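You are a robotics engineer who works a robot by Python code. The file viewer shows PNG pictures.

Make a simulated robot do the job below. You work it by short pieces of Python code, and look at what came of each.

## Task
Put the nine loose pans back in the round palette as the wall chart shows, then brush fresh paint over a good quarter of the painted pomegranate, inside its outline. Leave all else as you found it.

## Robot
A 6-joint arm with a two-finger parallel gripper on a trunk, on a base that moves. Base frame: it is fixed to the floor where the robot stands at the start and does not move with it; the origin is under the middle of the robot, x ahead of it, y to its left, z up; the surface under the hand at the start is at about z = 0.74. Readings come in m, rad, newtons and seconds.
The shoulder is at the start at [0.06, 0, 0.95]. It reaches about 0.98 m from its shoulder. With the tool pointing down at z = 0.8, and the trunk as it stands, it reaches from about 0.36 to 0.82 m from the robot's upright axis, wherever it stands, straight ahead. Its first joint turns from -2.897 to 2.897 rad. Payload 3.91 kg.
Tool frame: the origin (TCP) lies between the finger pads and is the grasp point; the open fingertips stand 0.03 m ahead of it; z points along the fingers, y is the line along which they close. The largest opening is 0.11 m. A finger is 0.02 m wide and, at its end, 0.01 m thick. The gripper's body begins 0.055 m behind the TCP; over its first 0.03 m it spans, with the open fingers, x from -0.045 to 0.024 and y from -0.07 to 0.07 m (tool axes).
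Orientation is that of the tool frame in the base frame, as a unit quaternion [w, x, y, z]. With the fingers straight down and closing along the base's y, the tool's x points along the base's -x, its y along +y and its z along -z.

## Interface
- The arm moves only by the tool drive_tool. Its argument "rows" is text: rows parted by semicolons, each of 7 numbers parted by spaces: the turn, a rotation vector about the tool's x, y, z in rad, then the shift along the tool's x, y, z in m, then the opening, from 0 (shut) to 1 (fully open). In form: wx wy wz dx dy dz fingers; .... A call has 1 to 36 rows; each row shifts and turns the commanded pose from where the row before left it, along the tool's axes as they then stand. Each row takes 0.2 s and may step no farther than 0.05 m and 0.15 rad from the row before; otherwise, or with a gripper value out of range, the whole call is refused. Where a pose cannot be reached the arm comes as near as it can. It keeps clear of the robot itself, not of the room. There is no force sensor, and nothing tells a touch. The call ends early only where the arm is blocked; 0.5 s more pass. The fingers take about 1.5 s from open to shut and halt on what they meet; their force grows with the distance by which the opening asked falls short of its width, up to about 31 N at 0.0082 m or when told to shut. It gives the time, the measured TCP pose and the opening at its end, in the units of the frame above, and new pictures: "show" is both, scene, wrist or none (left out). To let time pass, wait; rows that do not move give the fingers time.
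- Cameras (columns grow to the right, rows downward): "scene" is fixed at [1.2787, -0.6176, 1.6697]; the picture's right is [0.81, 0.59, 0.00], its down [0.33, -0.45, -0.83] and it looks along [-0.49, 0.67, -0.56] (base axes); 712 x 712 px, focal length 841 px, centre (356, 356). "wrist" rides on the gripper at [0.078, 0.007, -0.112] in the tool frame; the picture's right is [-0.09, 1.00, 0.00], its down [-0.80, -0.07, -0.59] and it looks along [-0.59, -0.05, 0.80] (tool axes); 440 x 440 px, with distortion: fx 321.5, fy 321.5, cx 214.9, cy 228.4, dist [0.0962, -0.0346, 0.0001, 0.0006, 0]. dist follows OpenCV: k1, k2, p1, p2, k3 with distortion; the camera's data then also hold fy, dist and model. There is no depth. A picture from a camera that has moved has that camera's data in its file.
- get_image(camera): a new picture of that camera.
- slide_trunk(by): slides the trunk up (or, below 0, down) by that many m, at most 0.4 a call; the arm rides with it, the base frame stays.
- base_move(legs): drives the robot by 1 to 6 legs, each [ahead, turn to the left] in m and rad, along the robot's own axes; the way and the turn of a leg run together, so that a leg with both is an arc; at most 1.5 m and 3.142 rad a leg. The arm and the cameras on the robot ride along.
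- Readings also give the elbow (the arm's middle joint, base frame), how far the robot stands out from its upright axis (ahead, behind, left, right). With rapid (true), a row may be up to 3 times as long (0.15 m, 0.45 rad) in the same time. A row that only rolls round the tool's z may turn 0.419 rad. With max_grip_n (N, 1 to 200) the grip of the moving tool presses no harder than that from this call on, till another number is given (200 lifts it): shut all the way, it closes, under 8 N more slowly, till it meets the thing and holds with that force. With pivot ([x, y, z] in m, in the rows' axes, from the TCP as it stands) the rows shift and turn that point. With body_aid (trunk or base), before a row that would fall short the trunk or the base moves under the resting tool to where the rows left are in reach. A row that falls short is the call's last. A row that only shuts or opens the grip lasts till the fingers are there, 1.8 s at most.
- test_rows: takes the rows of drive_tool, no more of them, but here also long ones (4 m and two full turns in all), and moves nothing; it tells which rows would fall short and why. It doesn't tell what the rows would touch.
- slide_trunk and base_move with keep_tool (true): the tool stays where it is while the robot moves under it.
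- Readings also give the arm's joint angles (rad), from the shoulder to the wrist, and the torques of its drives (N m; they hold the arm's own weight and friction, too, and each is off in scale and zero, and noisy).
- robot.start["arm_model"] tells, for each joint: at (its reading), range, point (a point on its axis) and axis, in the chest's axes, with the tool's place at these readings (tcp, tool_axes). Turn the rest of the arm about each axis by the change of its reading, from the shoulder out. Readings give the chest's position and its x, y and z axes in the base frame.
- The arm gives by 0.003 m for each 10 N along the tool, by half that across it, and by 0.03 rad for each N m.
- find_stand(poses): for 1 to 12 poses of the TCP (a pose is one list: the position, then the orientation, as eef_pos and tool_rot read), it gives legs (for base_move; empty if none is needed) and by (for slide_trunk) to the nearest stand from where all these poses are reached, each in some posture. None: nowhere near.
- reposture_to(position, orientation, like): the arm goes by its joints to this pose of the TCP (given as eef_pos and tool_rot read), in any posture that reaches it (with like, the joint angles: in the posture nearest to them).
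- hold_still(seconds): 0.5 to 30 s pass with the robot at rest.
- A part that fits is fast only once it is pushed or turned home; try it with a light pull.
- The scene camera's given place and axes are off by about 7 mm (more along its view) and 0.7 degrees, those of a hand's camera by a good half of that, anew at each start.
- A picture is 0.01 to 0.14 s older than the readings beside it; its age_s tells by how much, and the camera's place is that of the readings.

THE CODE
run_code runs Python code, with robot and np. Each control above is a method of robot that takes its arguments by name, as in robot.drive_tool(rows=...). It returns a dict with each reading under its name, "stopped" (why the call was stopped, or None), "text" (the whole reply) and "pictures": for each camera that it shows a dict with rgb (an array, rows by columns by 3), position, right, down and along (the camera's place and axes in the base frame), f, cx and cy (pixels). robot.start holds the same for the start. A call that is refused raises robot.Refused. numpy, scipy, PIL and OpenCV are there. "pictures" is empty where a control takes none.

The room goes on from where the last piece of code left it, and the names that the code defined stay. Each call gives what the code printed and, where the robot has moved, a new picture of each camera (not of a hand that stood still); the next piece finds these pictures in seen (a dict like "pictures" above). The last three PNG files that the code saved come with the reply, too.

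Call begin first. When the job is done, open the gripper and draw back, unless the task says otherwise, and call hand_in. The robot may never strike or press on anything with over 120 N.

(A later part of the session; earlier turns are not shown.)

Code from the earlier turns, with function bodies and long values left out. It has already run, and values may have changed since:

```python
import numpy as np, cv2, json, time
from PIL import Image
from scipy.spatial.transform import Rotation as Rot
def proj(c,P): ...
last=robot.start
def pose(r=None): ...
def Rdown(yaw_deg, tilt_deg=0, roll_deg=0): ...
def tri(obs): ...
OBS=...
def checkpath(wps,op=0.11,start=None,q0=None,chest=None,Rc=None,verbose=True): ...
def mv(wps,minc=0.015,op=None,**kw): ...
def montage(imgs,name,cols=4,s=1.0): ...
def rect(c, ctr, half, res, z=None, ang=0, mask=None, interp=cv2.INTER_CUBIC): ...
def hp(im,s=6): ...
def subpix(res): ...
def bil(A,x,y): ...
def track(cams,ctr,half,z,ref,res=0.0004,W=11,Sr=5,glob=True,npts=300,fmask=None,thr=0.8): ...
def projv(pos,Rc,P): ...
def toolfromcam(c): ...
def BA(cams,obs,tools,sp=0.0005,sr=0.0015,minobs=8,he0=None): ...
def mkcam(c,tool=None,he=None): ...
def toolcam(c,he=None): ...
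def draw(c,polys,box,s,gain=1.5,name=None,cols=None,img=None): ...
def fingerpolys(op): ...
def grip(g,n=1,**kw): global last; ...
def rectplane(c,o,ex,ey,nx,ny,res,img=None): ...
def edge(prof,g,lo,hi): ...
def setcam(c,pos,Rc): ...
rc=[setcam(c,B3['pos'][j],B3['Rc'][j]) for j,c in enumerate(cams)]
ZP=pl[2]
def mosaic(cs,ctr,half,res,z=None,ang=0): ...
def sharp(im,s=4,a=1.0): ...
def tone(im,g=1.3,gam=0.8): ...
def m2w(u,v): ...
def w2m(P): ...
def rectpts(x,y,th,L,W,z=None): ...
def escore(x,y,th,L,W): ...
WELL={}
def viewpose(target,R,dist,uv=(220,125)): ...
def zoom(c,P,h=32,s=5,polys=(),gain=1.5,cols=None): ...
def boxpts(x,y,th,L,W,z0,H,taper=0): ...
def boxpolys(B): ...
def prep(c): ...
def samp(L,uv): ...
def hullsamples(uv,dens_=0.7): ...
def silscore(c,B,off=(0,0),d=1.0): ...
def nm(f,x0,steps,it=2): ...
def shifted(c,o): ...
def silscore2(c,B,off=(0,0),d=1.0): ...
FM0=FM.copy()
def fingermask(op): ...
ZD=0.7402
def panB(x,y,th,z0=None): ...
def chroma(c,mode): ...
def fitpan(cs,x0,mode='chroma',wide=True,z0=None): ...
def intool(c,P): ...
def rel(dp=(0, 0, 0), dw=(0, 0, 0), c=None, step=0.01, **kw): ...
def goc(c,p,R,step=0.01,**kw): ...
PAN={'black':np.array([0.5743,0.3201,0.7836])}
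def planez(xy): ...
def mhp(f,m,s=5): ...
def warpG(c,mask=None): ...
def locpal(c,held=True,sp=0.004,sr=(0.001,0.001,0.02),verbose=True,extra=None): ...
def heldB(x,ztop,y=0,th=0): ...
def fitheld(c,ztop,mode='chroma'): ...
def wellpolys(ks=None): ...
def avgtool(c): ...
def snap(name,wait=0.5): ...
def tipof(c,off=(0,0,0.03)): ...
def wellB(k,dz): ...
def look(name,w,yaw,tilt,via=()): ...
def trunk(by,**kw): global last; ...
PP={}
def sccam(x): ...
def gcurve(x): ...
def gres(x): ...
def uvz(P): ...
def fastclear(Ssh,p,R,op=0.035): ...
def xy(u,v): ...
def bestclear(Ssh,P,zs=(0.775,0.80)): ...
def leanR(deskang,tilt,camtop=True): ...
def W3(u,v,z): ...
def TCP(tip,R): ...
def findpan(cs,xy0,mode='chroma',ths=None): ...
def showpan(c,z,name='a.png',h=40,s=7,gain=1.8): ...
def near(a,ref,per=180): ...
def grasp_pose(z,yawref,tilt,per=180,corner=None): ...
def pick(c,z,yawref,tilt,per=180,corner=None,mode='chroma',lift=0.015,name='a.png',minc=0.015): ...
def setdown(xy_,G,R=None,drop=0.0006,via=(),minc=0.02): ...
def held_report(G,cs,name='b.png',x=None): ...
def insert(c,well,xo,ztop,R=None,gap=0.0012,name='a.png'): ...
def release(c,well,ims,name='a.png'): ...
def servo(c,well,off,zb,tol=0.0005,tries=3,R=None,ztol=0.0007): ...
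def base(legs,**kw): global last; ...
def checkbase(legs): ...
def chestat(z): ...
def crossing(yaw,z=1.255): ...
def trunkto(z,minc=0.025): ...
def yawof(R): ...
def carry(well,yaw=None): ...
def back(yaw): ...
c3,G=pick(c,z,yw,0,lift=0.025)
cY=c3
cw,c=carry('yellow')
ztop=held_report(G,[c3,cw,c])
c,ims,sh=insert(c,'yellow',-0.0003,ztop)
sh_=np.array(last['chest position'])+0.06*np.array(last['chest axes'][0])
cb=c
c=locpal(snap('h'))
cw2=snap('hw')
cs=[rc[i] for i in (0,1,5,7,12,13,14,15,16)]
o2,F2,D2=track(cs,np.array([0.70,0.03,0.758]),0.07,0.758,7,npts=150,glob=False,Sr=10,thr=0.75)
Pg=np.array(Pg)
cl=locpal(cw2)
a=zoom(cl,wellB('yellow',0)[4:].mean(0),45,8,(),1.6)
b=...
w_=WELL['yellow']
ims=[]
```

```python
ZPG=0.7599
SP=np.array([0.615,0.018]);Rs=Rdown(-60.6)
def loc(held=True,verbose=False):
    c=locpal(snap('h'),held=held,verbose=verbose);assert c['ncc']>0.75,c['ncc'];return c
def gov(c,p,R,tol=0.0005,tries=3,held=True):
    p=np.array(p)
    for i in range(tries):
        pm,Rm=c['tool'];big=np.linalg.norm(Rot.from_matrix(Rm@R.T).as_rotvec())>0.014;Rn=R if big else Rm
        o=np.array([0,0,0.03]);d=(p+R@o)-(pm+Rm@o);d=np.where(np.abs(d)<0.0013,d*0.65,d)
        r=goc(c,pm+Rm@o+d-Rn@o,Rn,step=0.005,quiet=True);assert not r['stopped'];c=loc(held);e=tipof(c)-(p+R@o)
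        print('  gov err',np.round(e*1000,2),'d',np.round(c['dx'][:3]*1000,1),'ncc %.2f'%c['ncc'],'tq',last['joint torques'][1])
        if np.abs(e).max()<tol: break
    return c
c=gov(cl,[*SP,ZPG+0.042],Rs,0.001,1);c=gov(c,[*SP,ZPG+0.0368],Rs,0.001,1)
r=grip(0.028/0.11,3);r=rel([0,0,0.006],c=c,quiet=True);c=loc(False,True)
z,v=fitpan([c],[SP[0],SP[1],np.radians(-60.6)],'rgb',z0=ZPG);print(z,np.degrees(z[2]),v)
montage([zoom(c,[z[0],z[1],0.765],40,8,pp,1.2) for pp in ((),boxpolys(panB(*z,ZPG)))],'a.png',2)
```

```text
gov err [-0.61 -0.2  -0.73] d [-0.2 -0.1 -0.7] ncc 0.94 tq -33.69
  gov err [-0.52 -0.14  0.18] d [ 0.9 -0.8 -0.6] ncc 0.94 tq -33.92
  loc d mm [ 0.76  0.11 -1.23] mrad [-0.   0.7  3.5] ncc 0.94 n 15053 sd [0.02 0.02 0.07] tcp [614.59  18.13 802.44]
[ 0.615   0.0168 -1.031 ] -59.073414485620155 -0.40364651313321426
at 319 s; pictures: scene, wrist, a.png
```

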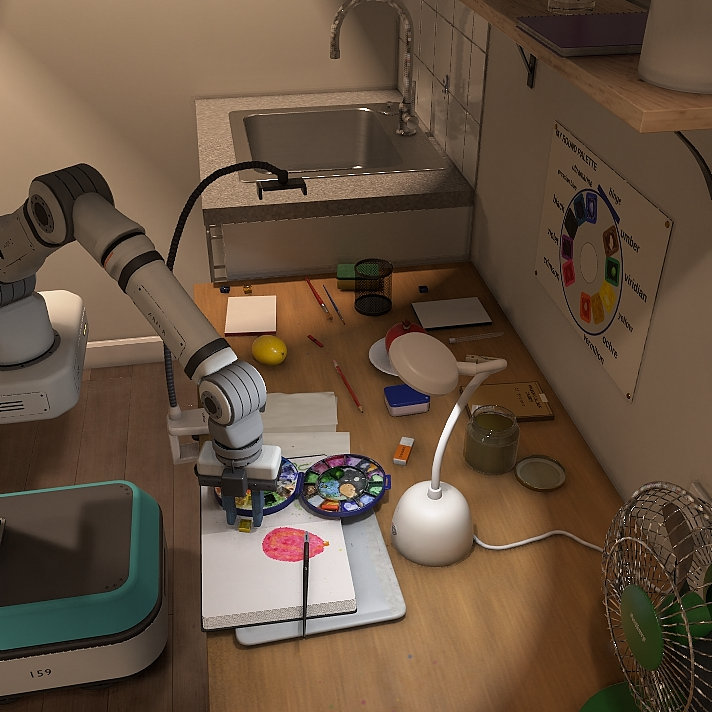

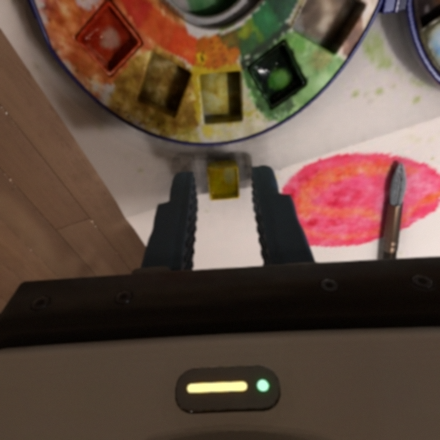

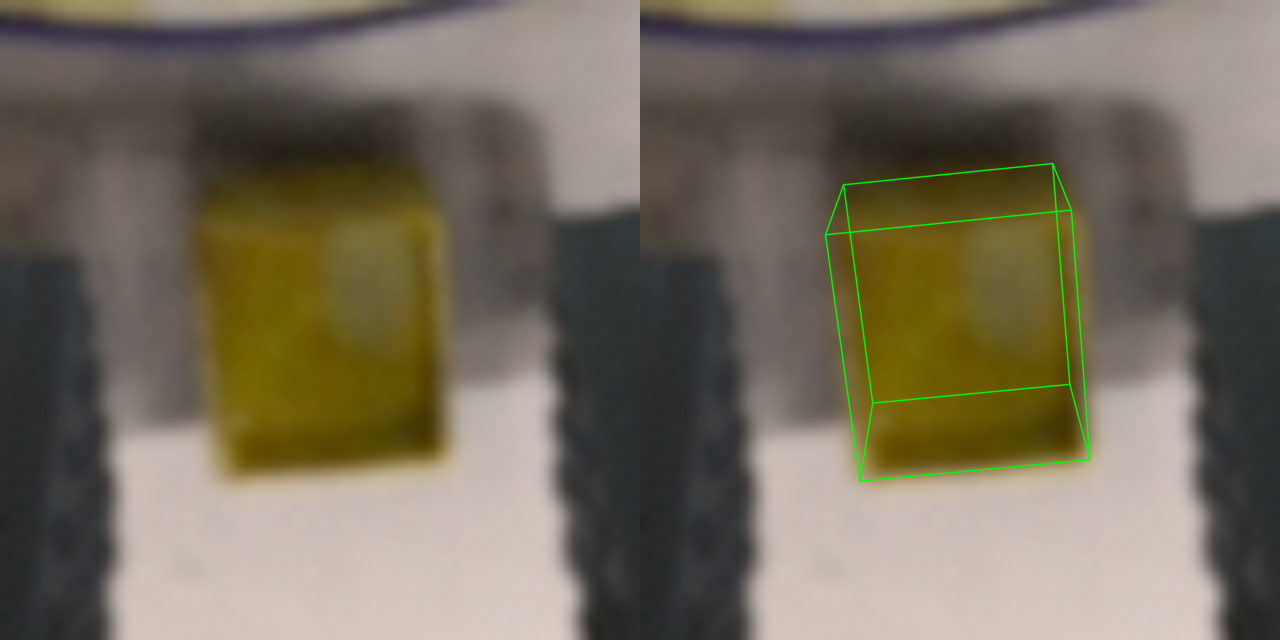

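```python
r=rel([0,0,0.025],c=c,quiet=True,g=0.06/0.11)
T=np.array([z[0],z[1],0.765]);ys=[]
for i,(y,tl_) in enumerate([(-60,-20),(-60,15),(-60,35),(-10,0),(30,0),(120,0),(120,25)]):
    R=Rdown(y,tl_);p=viewpose(T,R,0.2,(222,150))
    tipz=min((p+R@np.array([sx*0.01,sy*0.04,0.03]))[2] for sx in(-1,1) for sy in (-1,1));camz=(p+R@np.array([0.095,0,-0.1]))[2];assert tipz>0.784 and camz>0.82,(tipz,camz)
    r=mv((p,R),quiet=True,astep=0.12);c=snap('y%d'%i)
    ex=np.ones((440,440),np.uint8);cv2.fillConvexPoly(ex,cv2.convexHull(np.round(proj(c,boxpts(*z,0.024,0.02,0.758,0.013))).astype(np.int32)),0)
    ys.append(locpal(c,held=False,extra=ex))
for c in ys:
    f=c['rgb'].astype(np.float32)+3;yb=np.clip(((f[...,0]+f[...,1])/2-f[...,2])/255,0,1);b_=f[...,2]/255;c['L']=np.stack([b_,b_*0,b_*0],2)
par=np.array([z[0],z[1],z[2],0.019,0.016,ZPG,0.009,0.0018])
for it in range(3):
    par,fv=nm(lambda q:-sum(silscore2(c,boxpts(*q),(0,0),1.0) for c in ys),par,[5e-4,5e-4,0.03,5e-4,5e-4,5e-4,5e-4,5e-4]);print(np.round(par*1000,2),fv)
montage([zoom(c,T,32,6,boxpolys(boxpts(*par)),1.3) for c in ys],'a.png',4)
```

```text
loc d mm [ 0.64  0.09 -0.04] mrad [ 0.1 -0.1  0.1] ncc 0.95 n 12550 sd [0.04 0.03 0.1 ] tcp [628.83  -5.84 822.97]
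  loc d mm [ 0.18 -0.48 -0.65] mrad [0.2 0.6 2.2] ncc 0.93 n 14750 sd [0.02 0.03 0.06] tcp [609.15  27.85 827.39]
  loc d mm [ 0.47  0.05 -1.2 ] mrad [-0.6  0.9  5. ] ncc 0.92 n 17849 sd [0.02 0.03 0.03] tcp [599.56  44.45 818.86]
  loc d mm [-0.41 -0.46 -1.18] mrad [ 0.2 -0.1  1.2] ncc 0.92 n 14633 sd [0.03 0.02 0.1 ] tcp [620.7   14.22 826.9 ]
  loc d mm [ 0.46 -0.67 -0.11] mrad [-0.7  2.8  1.1] ncc 0.91 n 17186 sd [0.03 0.03 0.1 ] tcp [619.22  17.09 826.9 ]
  loc d mm [ 0.66 -1.14 -0.26] mrad [0.8 2.1 0.3] ncc 0.86 n 12447 sd [0.07 0.08 0.12] tcp [612.7   20.84 830.13]
  loc d mm [ 1.57 -1.64 -0.94] mrad [-1.   2.   1.6] ncc 0.58 n 26551 sd [0.1  0.13 0.11] tcp [629.73  -3.61 824.65]
[  615.53    16.2  -1055.22    18.22    15.12   760.27     7.77    -0.24] -2.449717343072368
[  615.53    16.2  -1055.19    18.22    15.12   760.27     7.77    -0.24] -2.4497179379501453
[  615.53    16.2  -1055.19    18.22    15.12   760.27     7.77    -0.24] -2.4497179379501453
at 335 s; pictures: scene, wrist, a.png
```

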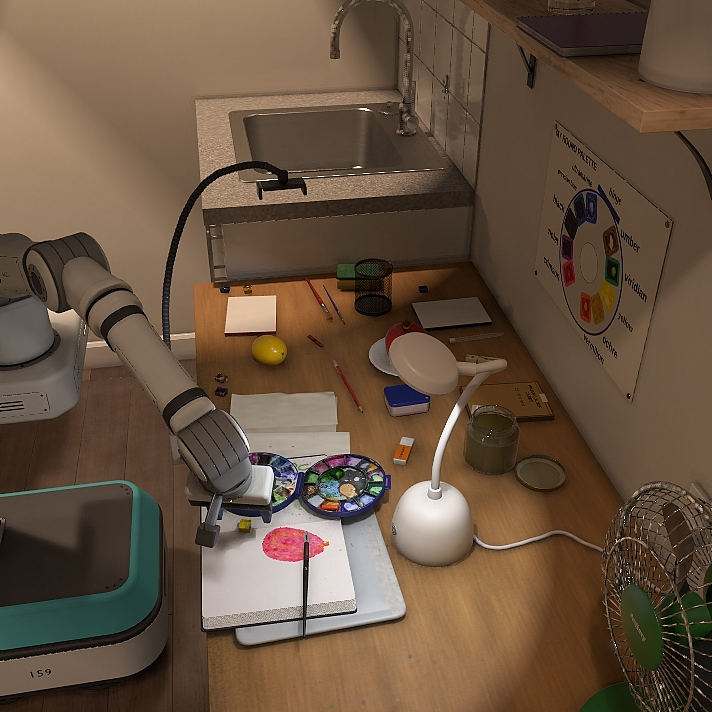

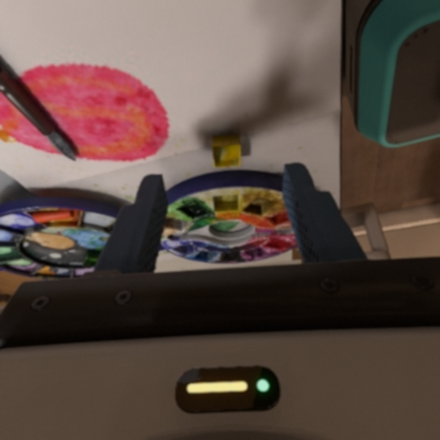

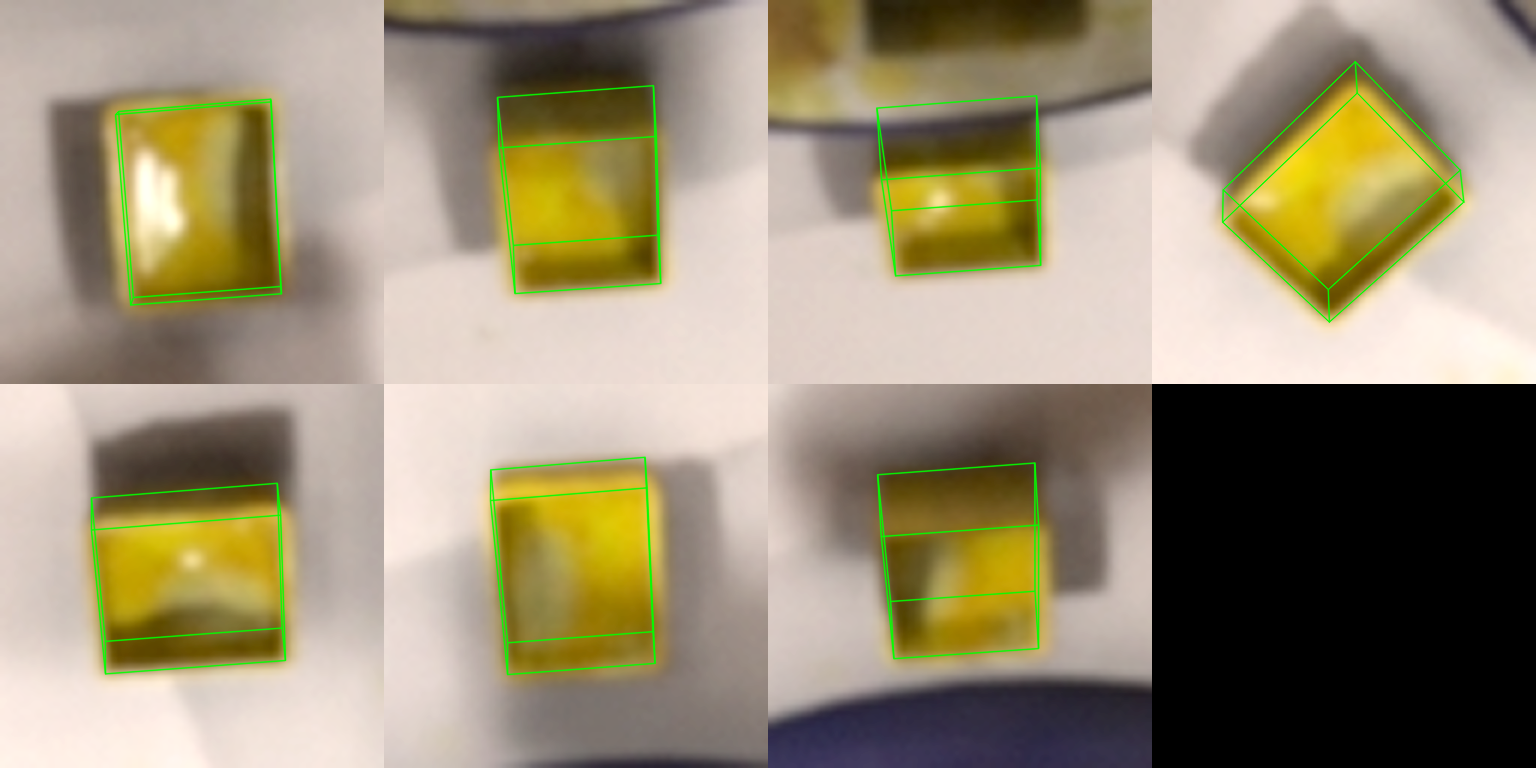

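```python
for c in ys:
    f=c['rgb'].astype(np.float32)+3;yb=((f[...,0]+f[...,1])/2-f[...,2])/((f[...,0]+f[...,1])/2);c['L']=np.stack([yb,yb*0,yb*0],2)
def sil3(c,B,d=1.0):
    E,Nn,Wt=hullsamples(proj(c,B));a=samp(c['L'],E+d*Nn)[:,0];b=samp(c['L'],E-d*Nn)[:,0];return ((b-a)*Wt).sum()/Wt.sum()
par=np.array([0.6155,0.0162,-1.055,0.019,0.016,ZPG,0.009,0.0018])
for it in range(2):
    par,fv=nm(lambda q:-sum(sil3(c,boxpts(*q),1.5) for c in ys[:2]+ys[3:6]),par,[5e-4,5e-4,0.03,5e-4,5e-4,5e-4,5e-4,5e-4]);print(np.round(par*1000,2),fv)
montage([zoom(c,T,32,6,boxpolys(boxpts(*par)),1.3) for c in ys],'a.png',4)
zc=par[:3].copy();Rg=Rdown(np.degrees(zc[2]))
r=mv([([zc[0],zc[1],0.835],Rdown(120)),([zc[0],zc[1],0.83],Rdown(30)),([zc[0],zc[1],0.81],Rg)],g=0.028/0.11,astep=0.12)
c=loc(False);c=gov(c,[zc[0],zc[1],ZPG+0.0348],Rg,0.0007,2)
cpre=c;r=grip(0.0,3,max_grip_n=10);c2=loc();print('open',last['opening'],'pan bottom centre in tool',intool(c2,[zc[0],zc[1],ZPG])*1000)
r=rel([0,0,0.02],c=c2,quiet=True,step=0.005);c3=loc()
G=dict(zt=c2['tool'][0][2]-ZPG+ZD);ztop=held_report(G,[cpre,c2,c3])
```

```text
[  615.11    16.28 -1060.74    19.08    15.93   756.86    10.5      2.85] -2.347351691866051
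[  615.11    16.28 -1060.71    19.07    15.93   756.85    10.5      2.86] -2.3473587039768047
check: clearance (0.1194, 'upper', 'goose') ik err 0.0000 q_end [ 0.93  0.86  0.    1.27 -0.    1.01  0.94]
t=341.9 pos [0.615  0.0168 0.8091] open 0.0273 stopped None q [0.929, 0.867, 0.0, 1.264, -0.005, 1.018, 0.944] chestz 0.9483
   err mm [-0.1088  0.5192 -0.9   ] rot [-0.0049  0.0075  0.0001]
  gov err [-0.14 -0.42 -0.11] d [ 0.5 -0.4 -0.8] ncc 0.94 tq -33.42
open 0.016 pan bottom centre in tool [ 0.2484  0.0266 34.3067]
ztop 0.0253 rgb [(np.float64(5.8), np.float32(0.13)), (np.float64(0.9), np.float32(0.39))] chroma [(np.float64(1.3), np.float32(0.28)), (np.float64(1.6), np.float32(0.47))]
ztop 0.0253 rgb [(np.float64(3.5), np.float32(0.14)), (np.float64(0.7), np.float32(0.39))] chroma [(np.float64(1.3), np.float32(0.29)), (np.float64(1.5), np.float32(0.53))]
ztop 0.0253 rgb [(np.float64(1.0), np.float32(0.14)), (np.float64(0.7), np.float32(0.5))] chroma [(np.float64(0.5), np.float32(0.23)), (np.float64(1.5), np.float32(0.54))]
at 348 s; pictures: scene, wrist, a.png, b.png
```

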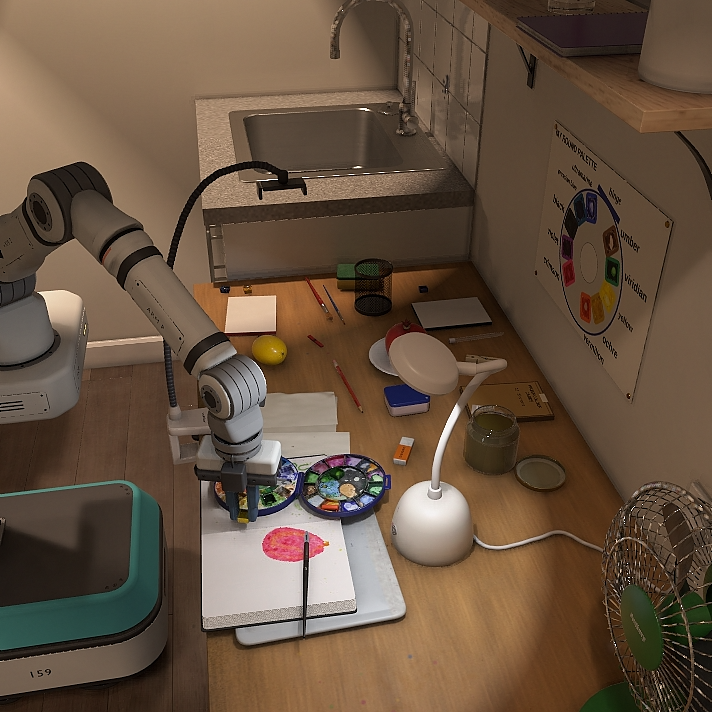

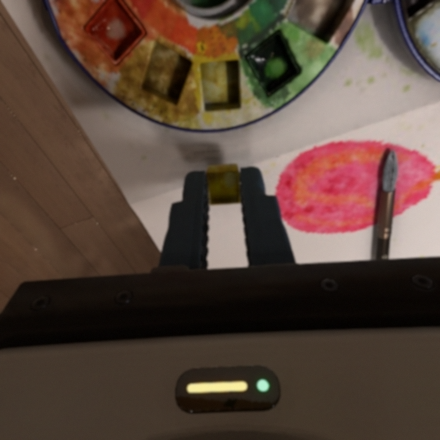

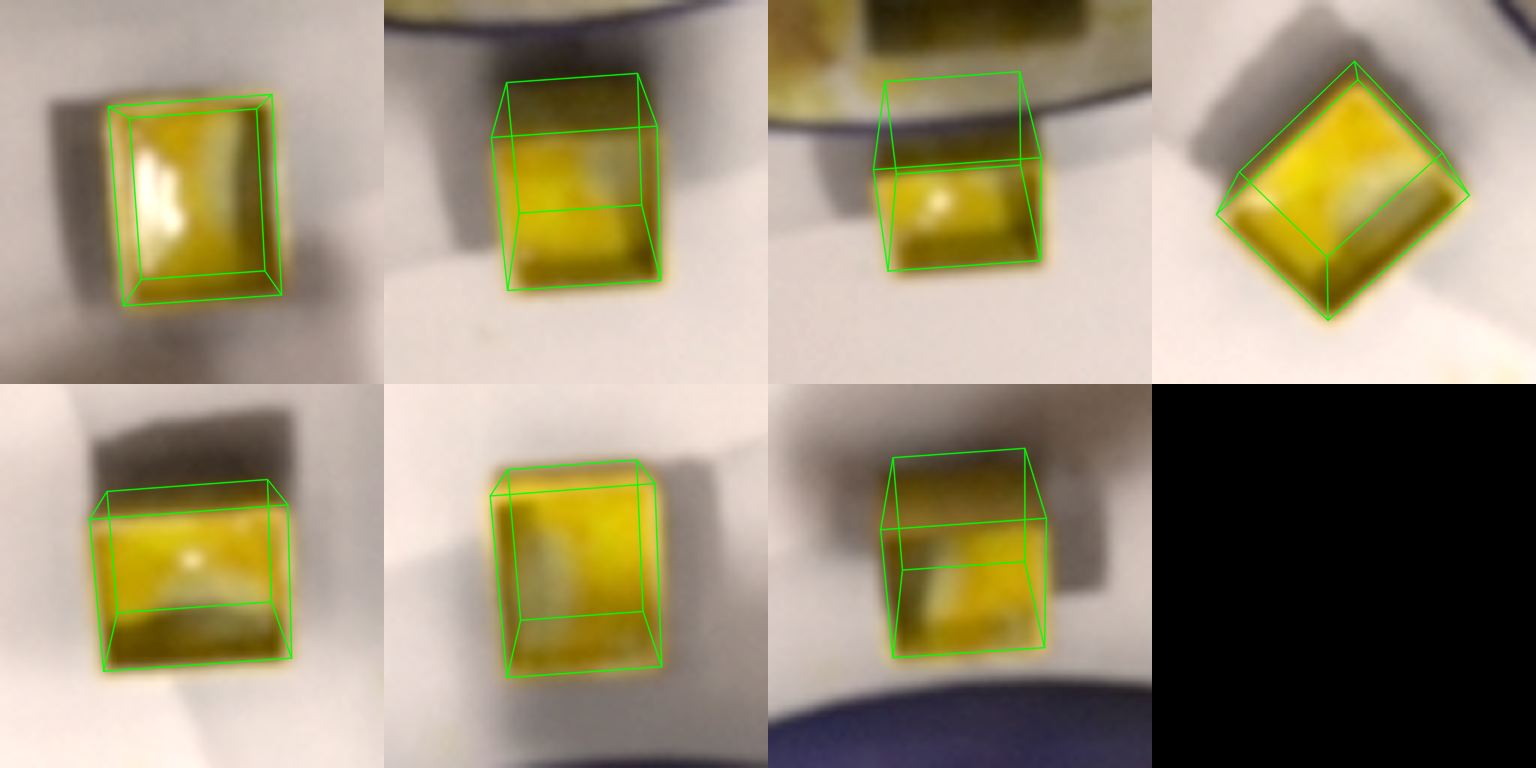

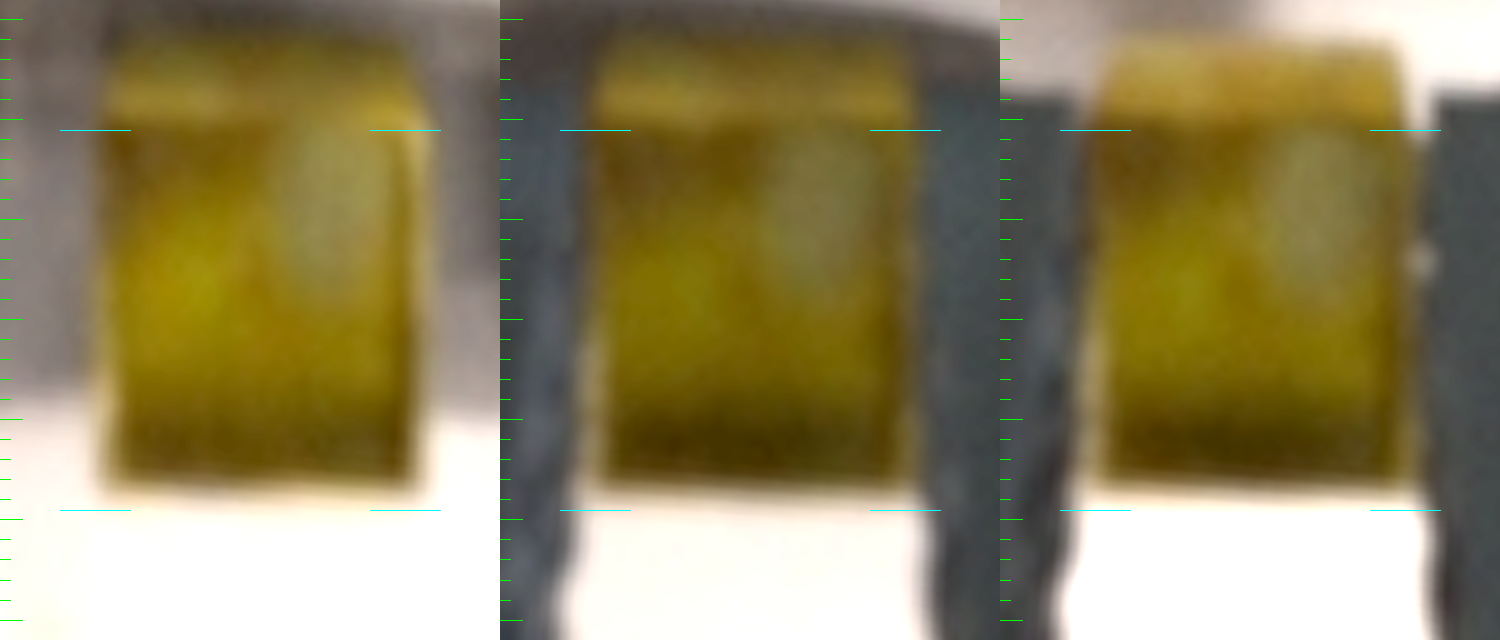

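```python
PH=0.0081;PT=0.001;ZG=ZD+0.0343
ztop=held_report(G,[c3]);
def insert(c,well,xo,ztop,R=None,gap=0.0011,yo=0.0):
    prot=ztop+PH-0.03;O=lambda dx:(xo-dx,yo,ztop+PH)
    c,e=servo(c,well,O(0.0002),0.004,tries=2,tol=0.001,R=R,ztol=0.001)
    for k in range(2):
        c,e=servo(c,well,O(0.0001),0.0014,tries=4,R=R,tol=0.00038)
        if np.abs(e[:2]).max()<0.0005: break
    a=zoom(c,tipof(c),42,5,wellpolys([well]),2.2);ca=c;tq=last['joint torques'][1]
    c,e=servo(c,well,O(0),-0.0013,tries=1,R=R)
    if e[2]>0.0011:
        print('  RESISTANCE at the mouth, backing off');r=rel([0,0,0.006],c=c,quiet=True);c=loc();return c,[a,zoom(c,tipof(c),42,5,wellpolys([well]),2.2)],(0,9,0)
    c,e=servo(c,well,O(0),-(prot-gap),tries=1,R=R)
    if 0.0006<e[2]<0.0014: c,e=servo(c,well,O(0),-(prot-gap),tries=1,R=R)
    b=zoom(c,tipof(c),42,5,wellpolys([well]),2.2)
    tc=toolcam(c);u,v=np.round(proj(tc,[xo,0,ztop])[0]).astype(int);A=ca['rgb'][v-12:v+13,u-10:u+11];Bm=c['rgb'][v-20:v+21,u-14:u+15]
    dx,dy,mx=subpix(cv2.matchTemplate(Bm,A,cv2.TM_CCOEFF_NORMED));print('  shift in grip px %.1f %.1f (%.2f)'%(dx-4,dy-8,mx),'open',last['opening'])
    return c,[a,b],(dx-4,dy-8 if e[2]<0.0014 else 9,mx)
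w_=WELL['yellow'];c=gov(c3,[w_[0],w_[1],0.817],Rdown(w_[2]),0.002,1)
c,ims,sh=insert(c,'yellow',0.0002,ztop)
if abs(sh[1])<1.0: c=release(c,'yellow',ims)
else: montage(ims,'a.png',2)
```

```text
ztop 0.0262 rgb [(np.float64(0.6), np.float32(0.14)), (np.float64(0.1), np.float32(0.49))] chroma [(np.float64(0.1), np.float32(0.23)), (np.float64(1.0), np.float32(0.54))]
  gov err [ 0.32 -0.19 -0.49] d [ 0.6  0.1 -0.7] ncc 0.93 tq -31.01
  zb 4.0 err mm [-0.04  0.71  0.18] rot [-5.4  7.7  0.7] ncc 0.92 d [ 0.1  1.1 -1.4] tq -32.23 -6.49
  zb 1.4 err mm [-0.22 -0.59 -0.43] rot [-4.8  7.   0.8] ncc 0.92 d [-0.4  0.1 -0.3] tq -32.12 -6.1
  zb 1.4 err mm [ 0.1   0.87 -0.77] rot [-5.3  7.9  0.5] ncc 0.92 d [0.4 0.4 0.2] tq -32.12 -6.46
  zb 1.4 err mm [-0.29  0.14  0.46] rot [-4.8  7.7  0.6] ncc 0.92 d [ 1.   0.2 -0.5] tq -31.46 -6.55
  zb -1.3 err mm [-0.29  0.29 -0.19] rot [-4.4  7.8  0.6] ncc 0.92 d [ 0.9  0.1 -1.5] tq -32.58 -6.69
  zb -3.2 err mm [ 0.37 -0.47  0.5 ] rot [-5.   7.5  0.6] ncc 0.92 d [ 0.3  1.  -0.4] tq -32.27 -6.29
  shift in grip px 0.1 -0.0 (0.99) open 0.016
  loc d mm [ 0.66 -0.5  -0.84] mrad [-0.8  0.1  4.6] ncc 0.92 n 24853 sd [0.02 0.02 0.04] tcp [596.18  56.65 816.45]
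at 360 s; pictures: scene, wrist, b.png, a.png
```

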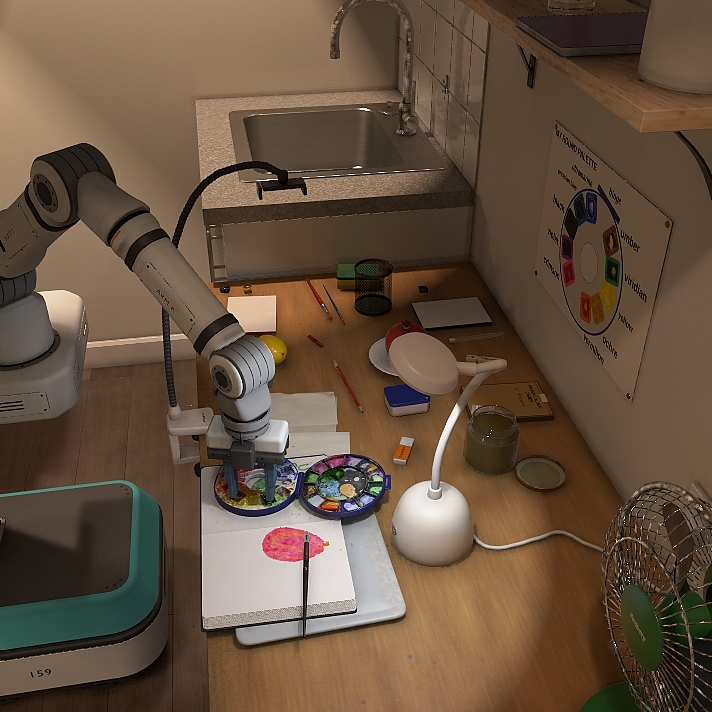

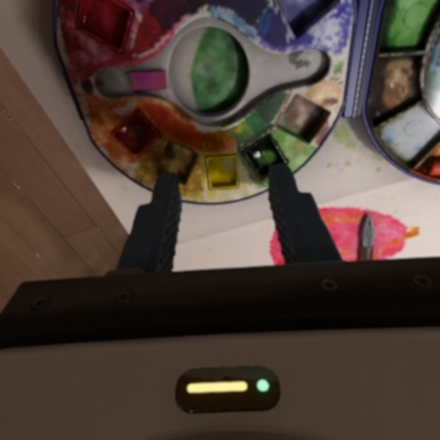

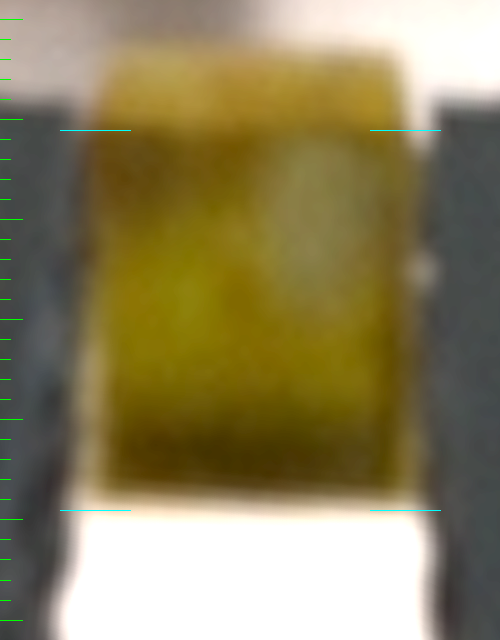

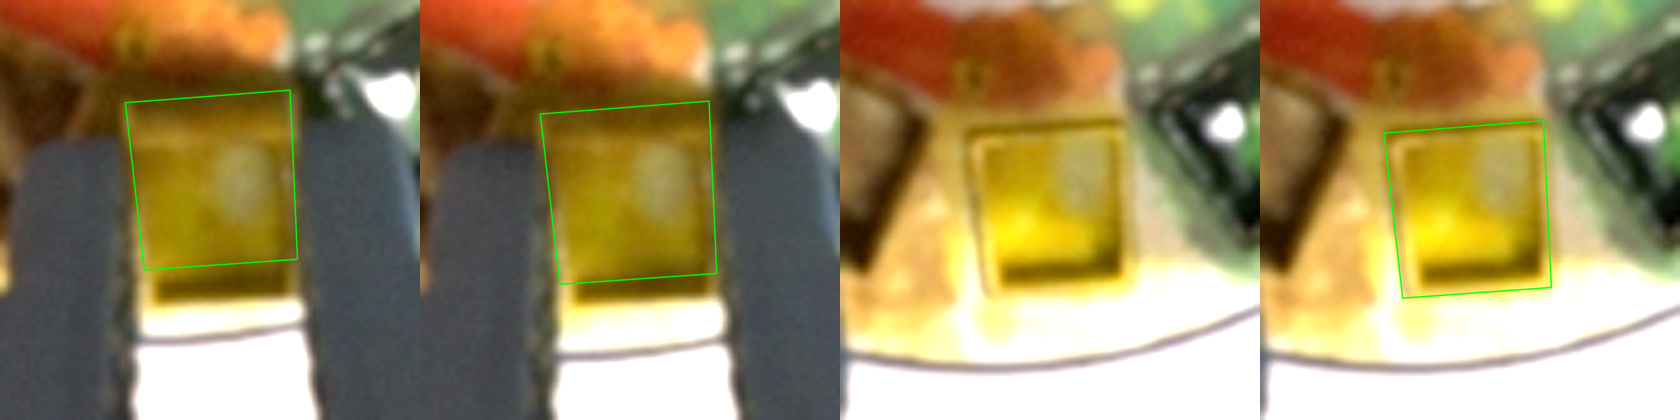

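```python
back(0)
r=mv((W3(-0.19,0.43,1.13),Rdown(0)),minc=0.04,op=0.03,step=0.035)
trunkto(0.70)
z=PAN['umber'].copy();p,R=grasp_pose(z,0,20,90)
r=mv([(TCP(W3(-0.14,0.42,0.80),R),R),(p+[0,0,0.03],R)],minc=0.03,op=0.03)
c=snap('hu')
im=rect(c,np.array([0.304,0.296,ZD+PH]),0.02,0.00008,None,0);Image.fromarray(tone(im,1.8)).save('b.png')
z=findpan([c,cY],z,'rgb');showpan(c,z)
```

```text
check: clearance (0.0586, 'f1', 'goose') ik err 0.0000 q_end [-0.23  0.1   0.    2.1  -0.    0.94  1.04]
t=367.0 pos [0.1605 0.4409 0.9462] open 0.0302 stopped None q [-0.239, 0.108, 0.0, 2.107, -0.014, 0.925, 1.058] chestz 0.9484
   err mm [ 0.044 -0.868 -3.8  ] rot [-0.002 -0.01  -0.004]
check: clearance (0.1255, 'body', 'goose') ik err 0.0000 q_end [-0.23 -0.03  0.    1.74 -0.    1.43  1.04]
t=368.5 pos [0.1602 0.4432 1.1295] open 0.0302 stopped None q [-0.234, -0.021, 0.0, 1.731, 0.002, 1.431, 1.044] chestz 0.9483
   err mm [-0.256  1.432 -0.5  ] rot [-0.002  0.002 -0.002]
trunk check (0.1257, 'body', 'goose') tcp z -> 0.8811999999999999
t=372.1 pos [0.1594 0.4427 0.8839] open 0.0302 stopped None q [-0.234, -0.021, 0.0, 1.731, 0.002, 1.433, 1.044] chestz 0.7012
check: clearance (0.0358, 'f1', 'lemon') ik err 0.0000 q_end [ 0.16 -0.15  0.    2.11 -0.26  0.92  0.78]
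t=374.6 pos [0.2982 0.2978 0.8018] open 0.0302 stopped None q [0.171, -0.145, 0.0, 2.112, -0.255, 0.908, 0.764] chestz 0.7012
   err mm [ 2.5299  2.0108 -2.511 ] rot [0.0013 0.0013 0.0078]
fit [0.3036 0.2962] th 89.9 score -0.707 [(89, -0.707), (89, -0.707), (0, -0.696)]
at 375 s; pictures: scene, wrist, b.png, a.png
```

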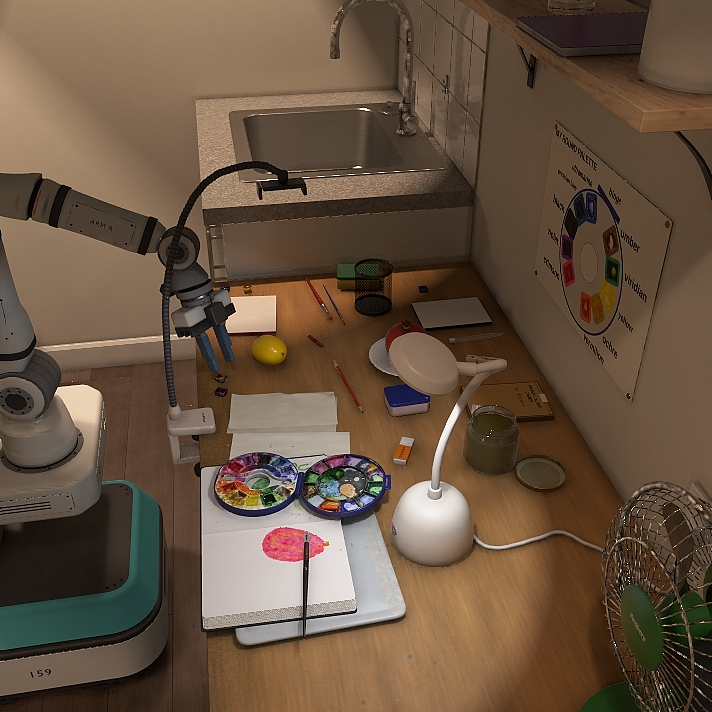

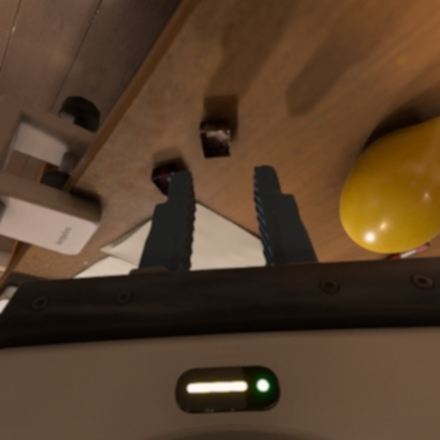

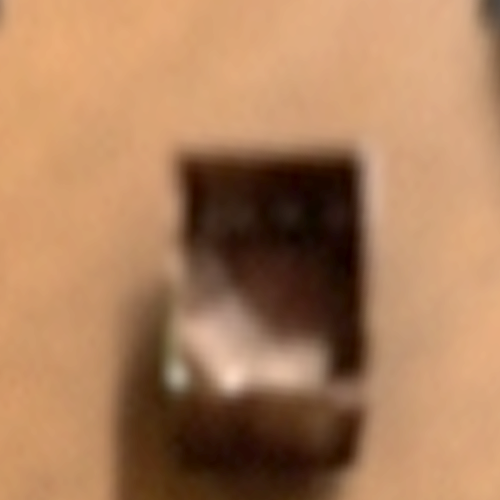

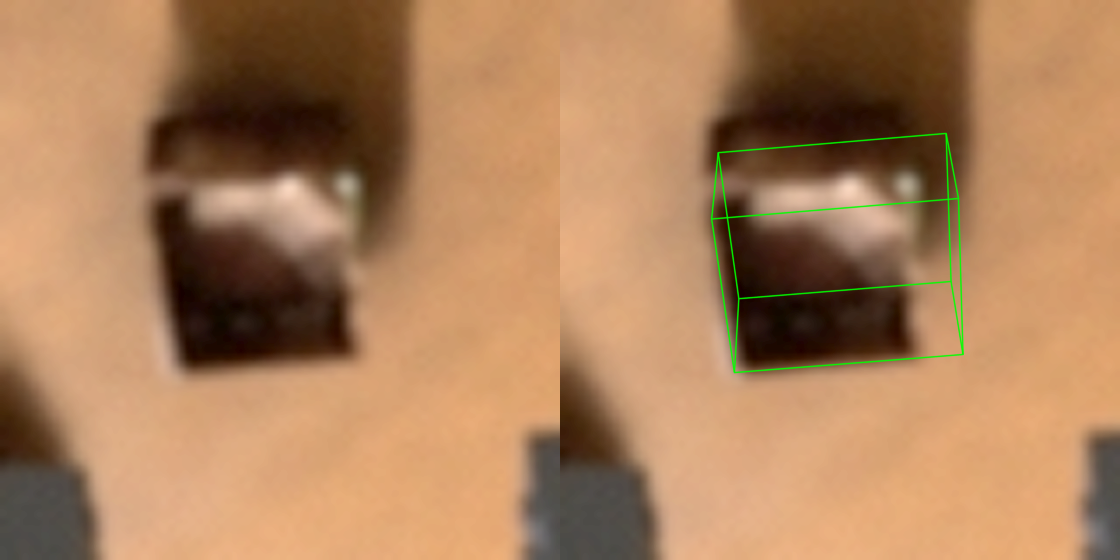

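```python
def pick(c,z,yawref,tilt,per=180,corner=None,mode='chroma',lift=0.015,name='a.png',minc=0.015,refit=True,op=0.03):
    p,R=grasp_pose(z,yawref,tilt,per,corner)
    d,e,_=checkpath([(p+[0,0,0.012],R),(p,R),(p+[0,0,lift],R)],op=op+0.002);assert d>minc and e<1e-3
    r=goc(c,p+[0,0,0.012],R,g=op/0.11,quiet=True);c=snap('h')
    if refit:
        z,v=fitpan([c],z,mode,wide=False);p,R=grasp_pose(z,yawref,tilt,per,corner)
    print(' hover err',np.round((c['tool'][0]-p)*1000,1),z)
    a=zoom(c,[z[0],z[1],0.748],40,5,boxpolys(panB(*z)),1.8)
    assert np.abs(c['tool'][0]-p)[:2].max()<0.005
    r=goc(c,p,R,step=0.006,quiet=True);c=snap('h1');e=c['tool'][0]-p;print(' low err',np.round(e*1000,1))
    if abs(e[2])>0.0009: r=rel([0,0,-0.7*e[2]],c=c,quiet=True);c=snap('h1');print(' low err',np.round((c['tool'][0]-p)*1000,1))
    b=zoom(c,[z[0],z[1],0.748],40,5,(),1.8)
    r=grip(0.0,3,max_grip_n=10);c2=snap('h2');zt=(c['tool'][0][2]+c2['tool'][0][2])/2
    r=rel([0,0,lift],c=c2,quiet=True);c3=snap('h3');print(' opening',last['opening'],'grasp tcp z %.4f'%zt)
    montage([a,b,zoom(toolcam(c3),[0,0,0.025],40,5,(),1.8)],name,3)
    return c3,dict(zt=zt,R=R,dp=np.r_[p[:2]-z[:2],zt],th=z[2])
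z=np.array([0.3021,0.2943,0.0])
c3,G=pick(c,z,0,20,corner=0.002,refit=False,minc=0.025)
```

```text
check: clearance (0.0383, 'f1', 'lemon') ik err 0.0000 q_end [ 0.17 -0.14  0.    2.15 -0.27  0.87  0.79]
 hover err [ 0.3 -0.7 12.6] [0.3021 0.2943 0.    ]
 low err [ 0.2 -0.8  0.3]
 opening 0.016 grasp tcp z 0.7738
at 382 s; pictures: scene, wrist, a.png
```

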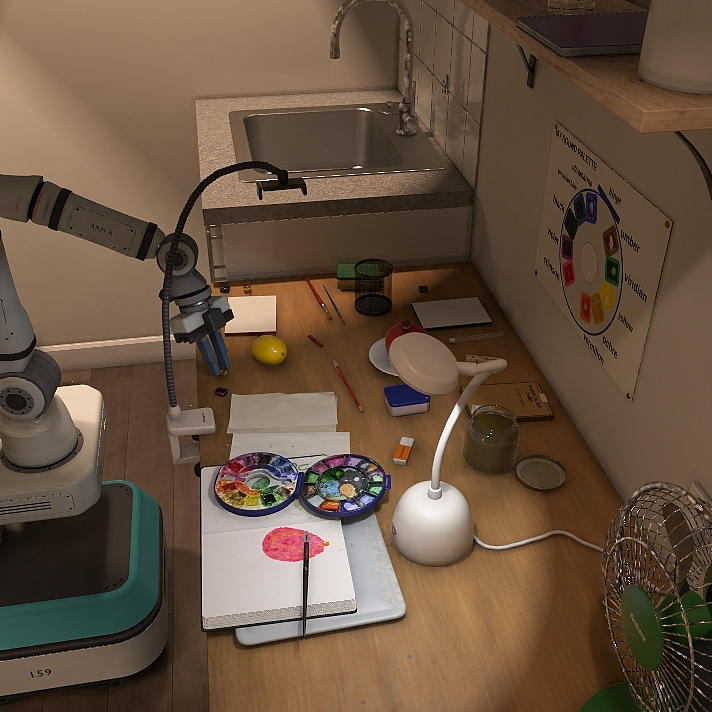

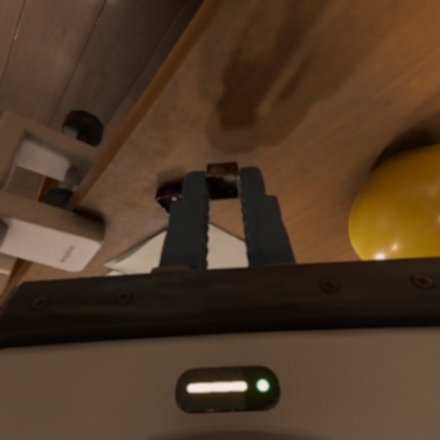

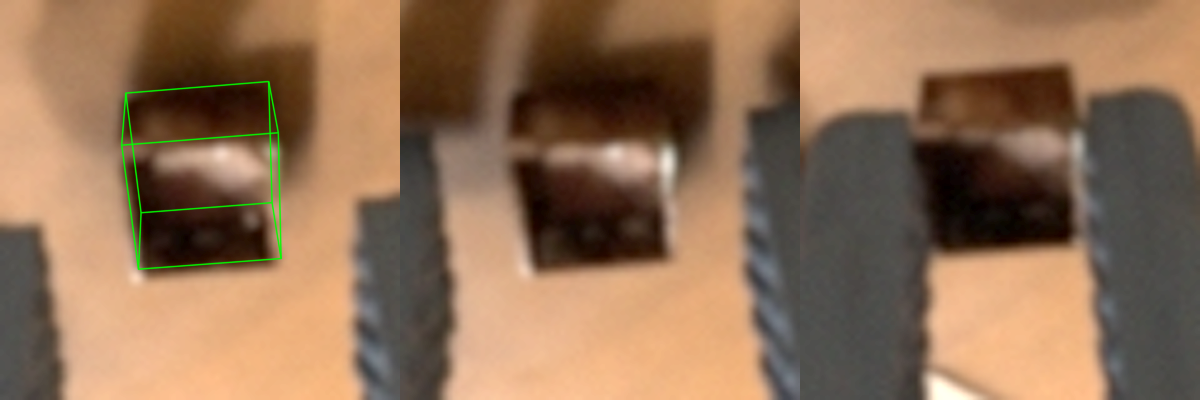

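```python
def out_and_over(G,Rend):
    p,R0=pose();y0=yawof(R0)
    r=mv([(p+[0,0,0.008],R0),(TCP(W3(-0.13,0.415,0.785),R0),R0),(W3(-0.19,0.43,0.88),Rdown(y0))],minc=0.025,op=0.02);assert not r['stopped']
    trunkto(0.95)
    over(Rend)
def over(Rend):
    y0=near(yawof(pose()[1]),20,360);ye=yawof(Rend)
    wps=[(W3(-0.16,0.43,1.255),Rdown(y0)),(W3(0.25,0.42,1.255),Rdown((y0+ye)/2)),(W3(0.33,0.43,0.97),Rdown(ye)),(np.r_[SP,0.835],Rend)]
    r=mv(wps,step=0.035,astep=0.12,minc=0.03,op=0.02);assert not r['stopped']
def pageset(G,R):
    dR=R@G['R'].T;d=dR@np.r_[G['dp'][:2],0];p=np.array([SP[0]+d[0],SP[1]+d[1],G['zt']-ZD+ZPG+0.0008])
    c=loc();c=gov(c,p+[0,0,0.005],R,0.001,1);c=gov(c,p,R,0.001,1)
    r=grip(0.03/0.11,3);r=rel([0,0,0.02],c=c,quiet=True)
    return np.array([SP[0],SP[1],G['th']+np.arctan2(dR[1,0],dR[0,0])])
def pagelook(z,yawref=-60,mode='rgb',name='a.png'):
    yw=near(np.degrees(z[2]),yawref);R=Rdown(yw,-22);T=np.array([z[0],z[1],0.767]);p=viewpose(T,R,0.185,(222,175))
    r=mv((p,R),quiet=True,g=0.05/0.11,astep=0.12);c=loc(False)
    z,v=fitpan([c],z,mode,z0=ZPG);print(z,np.degrees(z[2]),v)
    im=tone(rect(c,np.array([z[0],z[1],ZPG+PH]),0.016,0.00005,None,np.degrees(z[2])),1.4).copy()
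    for sx in (-1,1):
        for sy in (-1,1):
            u,v_=int(319.5+sx*160),int(319.5+sy*190);cv2.line(im,(u,v_),(u-sx*50,v_),(0,255,0),1);cv2.line(im,(u,v_),(u,v_-sy*50),(0,255,0),1)
    Image.fromarray(im).save(name);return c,z
R=Rdown(-60.6,20);out_and_over(G,R);z=pageset(G,R);c,z=pagelook(z)
```

```text
check: clearance (0.0401, 'f1', 'lemon') ik err 0.0000 q_end [-0.23 -0.02  0.    1.74 -0.    1.42  1.05]
t=384.4 pos [0.1608 0.4409 0.8807] open 0.016 stopped None q [-0.23, -0.028, 0.0, 1.745, 0.003, 1.417, 1.045] chestz 0.7012
   err mm [ 0.344 -0.868  0.7  ] rot [ 0.006  -0.     -0.0022]
trunk check (0.1242, 'body', 'goose') tcp z -> 1.1295
t=387.8 pos [0.1607 0.44   1.1296] open 0.016 stopped None q [-0.23, -0.028, 0.0, 1.744, 0.003, 1.419, 1.044] chestz 0.9502
check: clearance (0.0613, 'f1', 'goose') ik err 0.0000 q_end [ 0.84  0.76  0.    1.45 -0.42  0.8   1.3 ]
t=394.3 pos [0.6145 0.0177 0.8361] open 0.016 stopped None q [0.836, 0.752, 0.0, 1.443, -0.414, 0.806, 1.299] chestz 0.9498
   err mm [-0.5 -0.3  1.1] rot [ 0.0006  0.0017 -0.0025]
Traceback (most recent call last):
  File "code60", line 25, in <module>
    R=Rdown(-60.6,20);out_and_over(G,R);z=pageset(G,R);c,z=pagelook(z)
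                                          ~~~~~~~^^^^^
  File "code60", line 13, in pageset
    c=loc();c=gov(c,p+[0,0,0.005],R,0.001,1);c=gov(c,p,R,0.001,1)
  File "code54", line 5, in loc
    c=locpal(snap('h'),held=held,verbose=verbose);assert c['ncc']>0.75,c['ncc'];return c
                                                         ^^^^^^^^^^^^^
AssertionError: 0.5607194
at 395 s; pictures: scene, wrist
```

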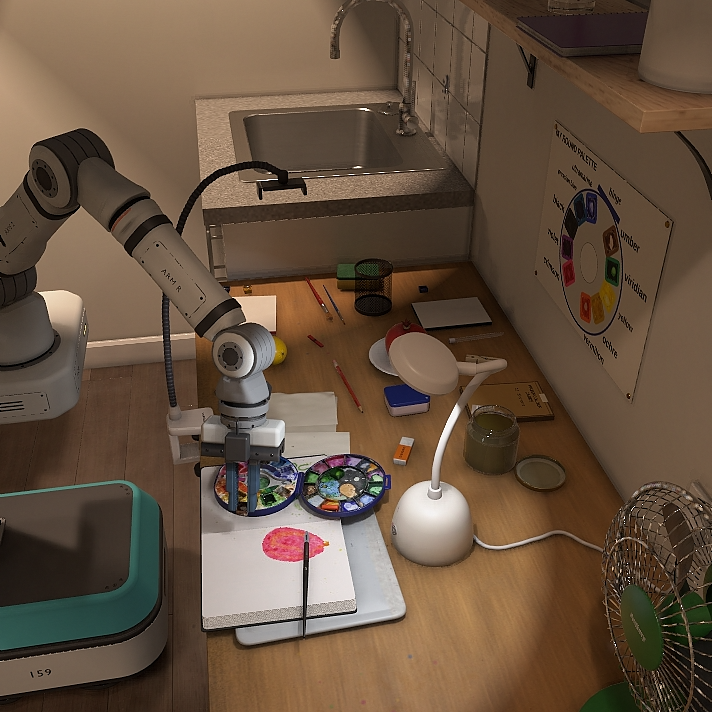

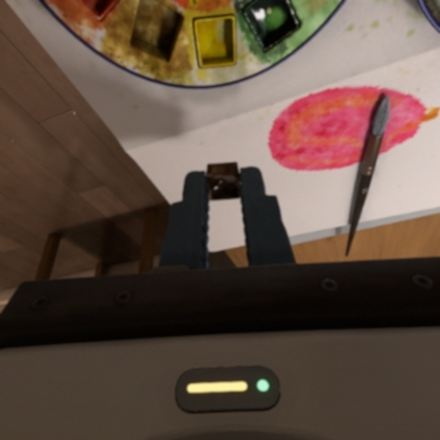

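```python
def pageset(G,R):
    dR=R@G['R'].T;d=dR@np.r_[G['dp'][:2],0];p=np.array([SP[0]+d[0],SP[1]+d[1],G['zt']-ZD+ZPG+0.0008])
    c=snap('h');r=goc(c,p+[0,0,0.008],R,quiet=True)
    c=loc(verbose=True);c=gov(c,p+[0,0,0.003],R,0.001,1);c=gov(c,p,R,0.001,1)
    r=grip(0.03/0.11,3);r=rel([0,0,0.02],c=c,quiet=True)
    return np.array([SP[0],SP[1],G['th']+np.arctan2(dR[1,0],dR[0,0])])
z=pageset(G,R);c,z=pagelook(z)
```

```text
loc d mm [ 0.71  0.04 -0.64] mrad [3.4 5.  1. ] ncc 0.79 n 16619 sd [0.01 0.01 0.03] tcp [612.82  26.76 802.52]
Traceback (most recent call last):
  File "code61", line 8, in <module>
    z=pageset(G,R);c,z=pagelook(z)
  File "code61", line 5, in pageset
    c=loc(verbose=True);c=gov(c,p+[0,0,0.003],R,0.001,1);c=gov(c,p,R,0.001,1)
                          ~~~^^^^^^^^^^^^^^^^^^^^^^^^^^^
  File "code54", line 11, in gov
    r=goc(c,pm+Rm@o+d-Rn@o,Rn,step=0.005,quiet=True);assert not r['stopped'];c=loc(held);e=tipof(c)-(p+R@o)
                                                                               ~~~^^^^^^
  File "code54", line 5, in loc
    c=locpal(snap('h'),held=held,verbose=verbose);assert c['ncc']>0.75,c['ncc'];return c
                                                         ^^^^^^^^^^^^^
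AssertionError: 0.7431909
at 398 s; pictures: scene, wrist
```

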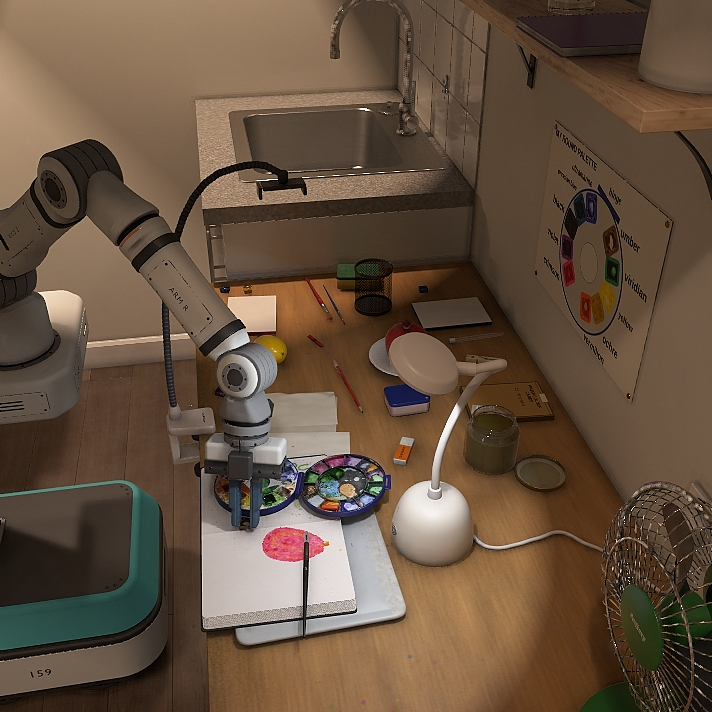

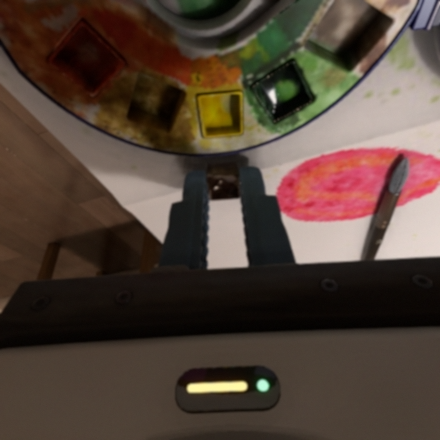

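```python
def pageset(G,R,first=True):
    dR=R@G['R'].T;d=dR@np.r_[G['dp'][:2],0];p=np.array([SP[0]+d[0],SP[1]+d[1],G['zt']-ZD+ZPG+0.0012])
    c=snap('h')
    if first: r=goc(c,p+[0,0,0.005],R,quiet=True);c=snap('h')
    r=goc(c,p,R,quiet=True,step=0.004);c=snap('h');print(' set err',np.round((c['tool'][0]-p)*1000,1))
    r=grip(0.03/0.11,3);r=rel([0,0,0.02],c=c,quiet=True)
    return np.array([SP[0],SP[1],G['th']+np.arctan2(dR[1,0],dR[0,0])])
z=pageset(G,R,False);c,z=pagelook(z)
```

```text
set err [-1.2 -0.5 -0.2]
[ 0.6146  0.0168 -1.0682] -61.202034446245854 -0.409483799108595
at 404 s; pictures: scene, wrist, a.png
```

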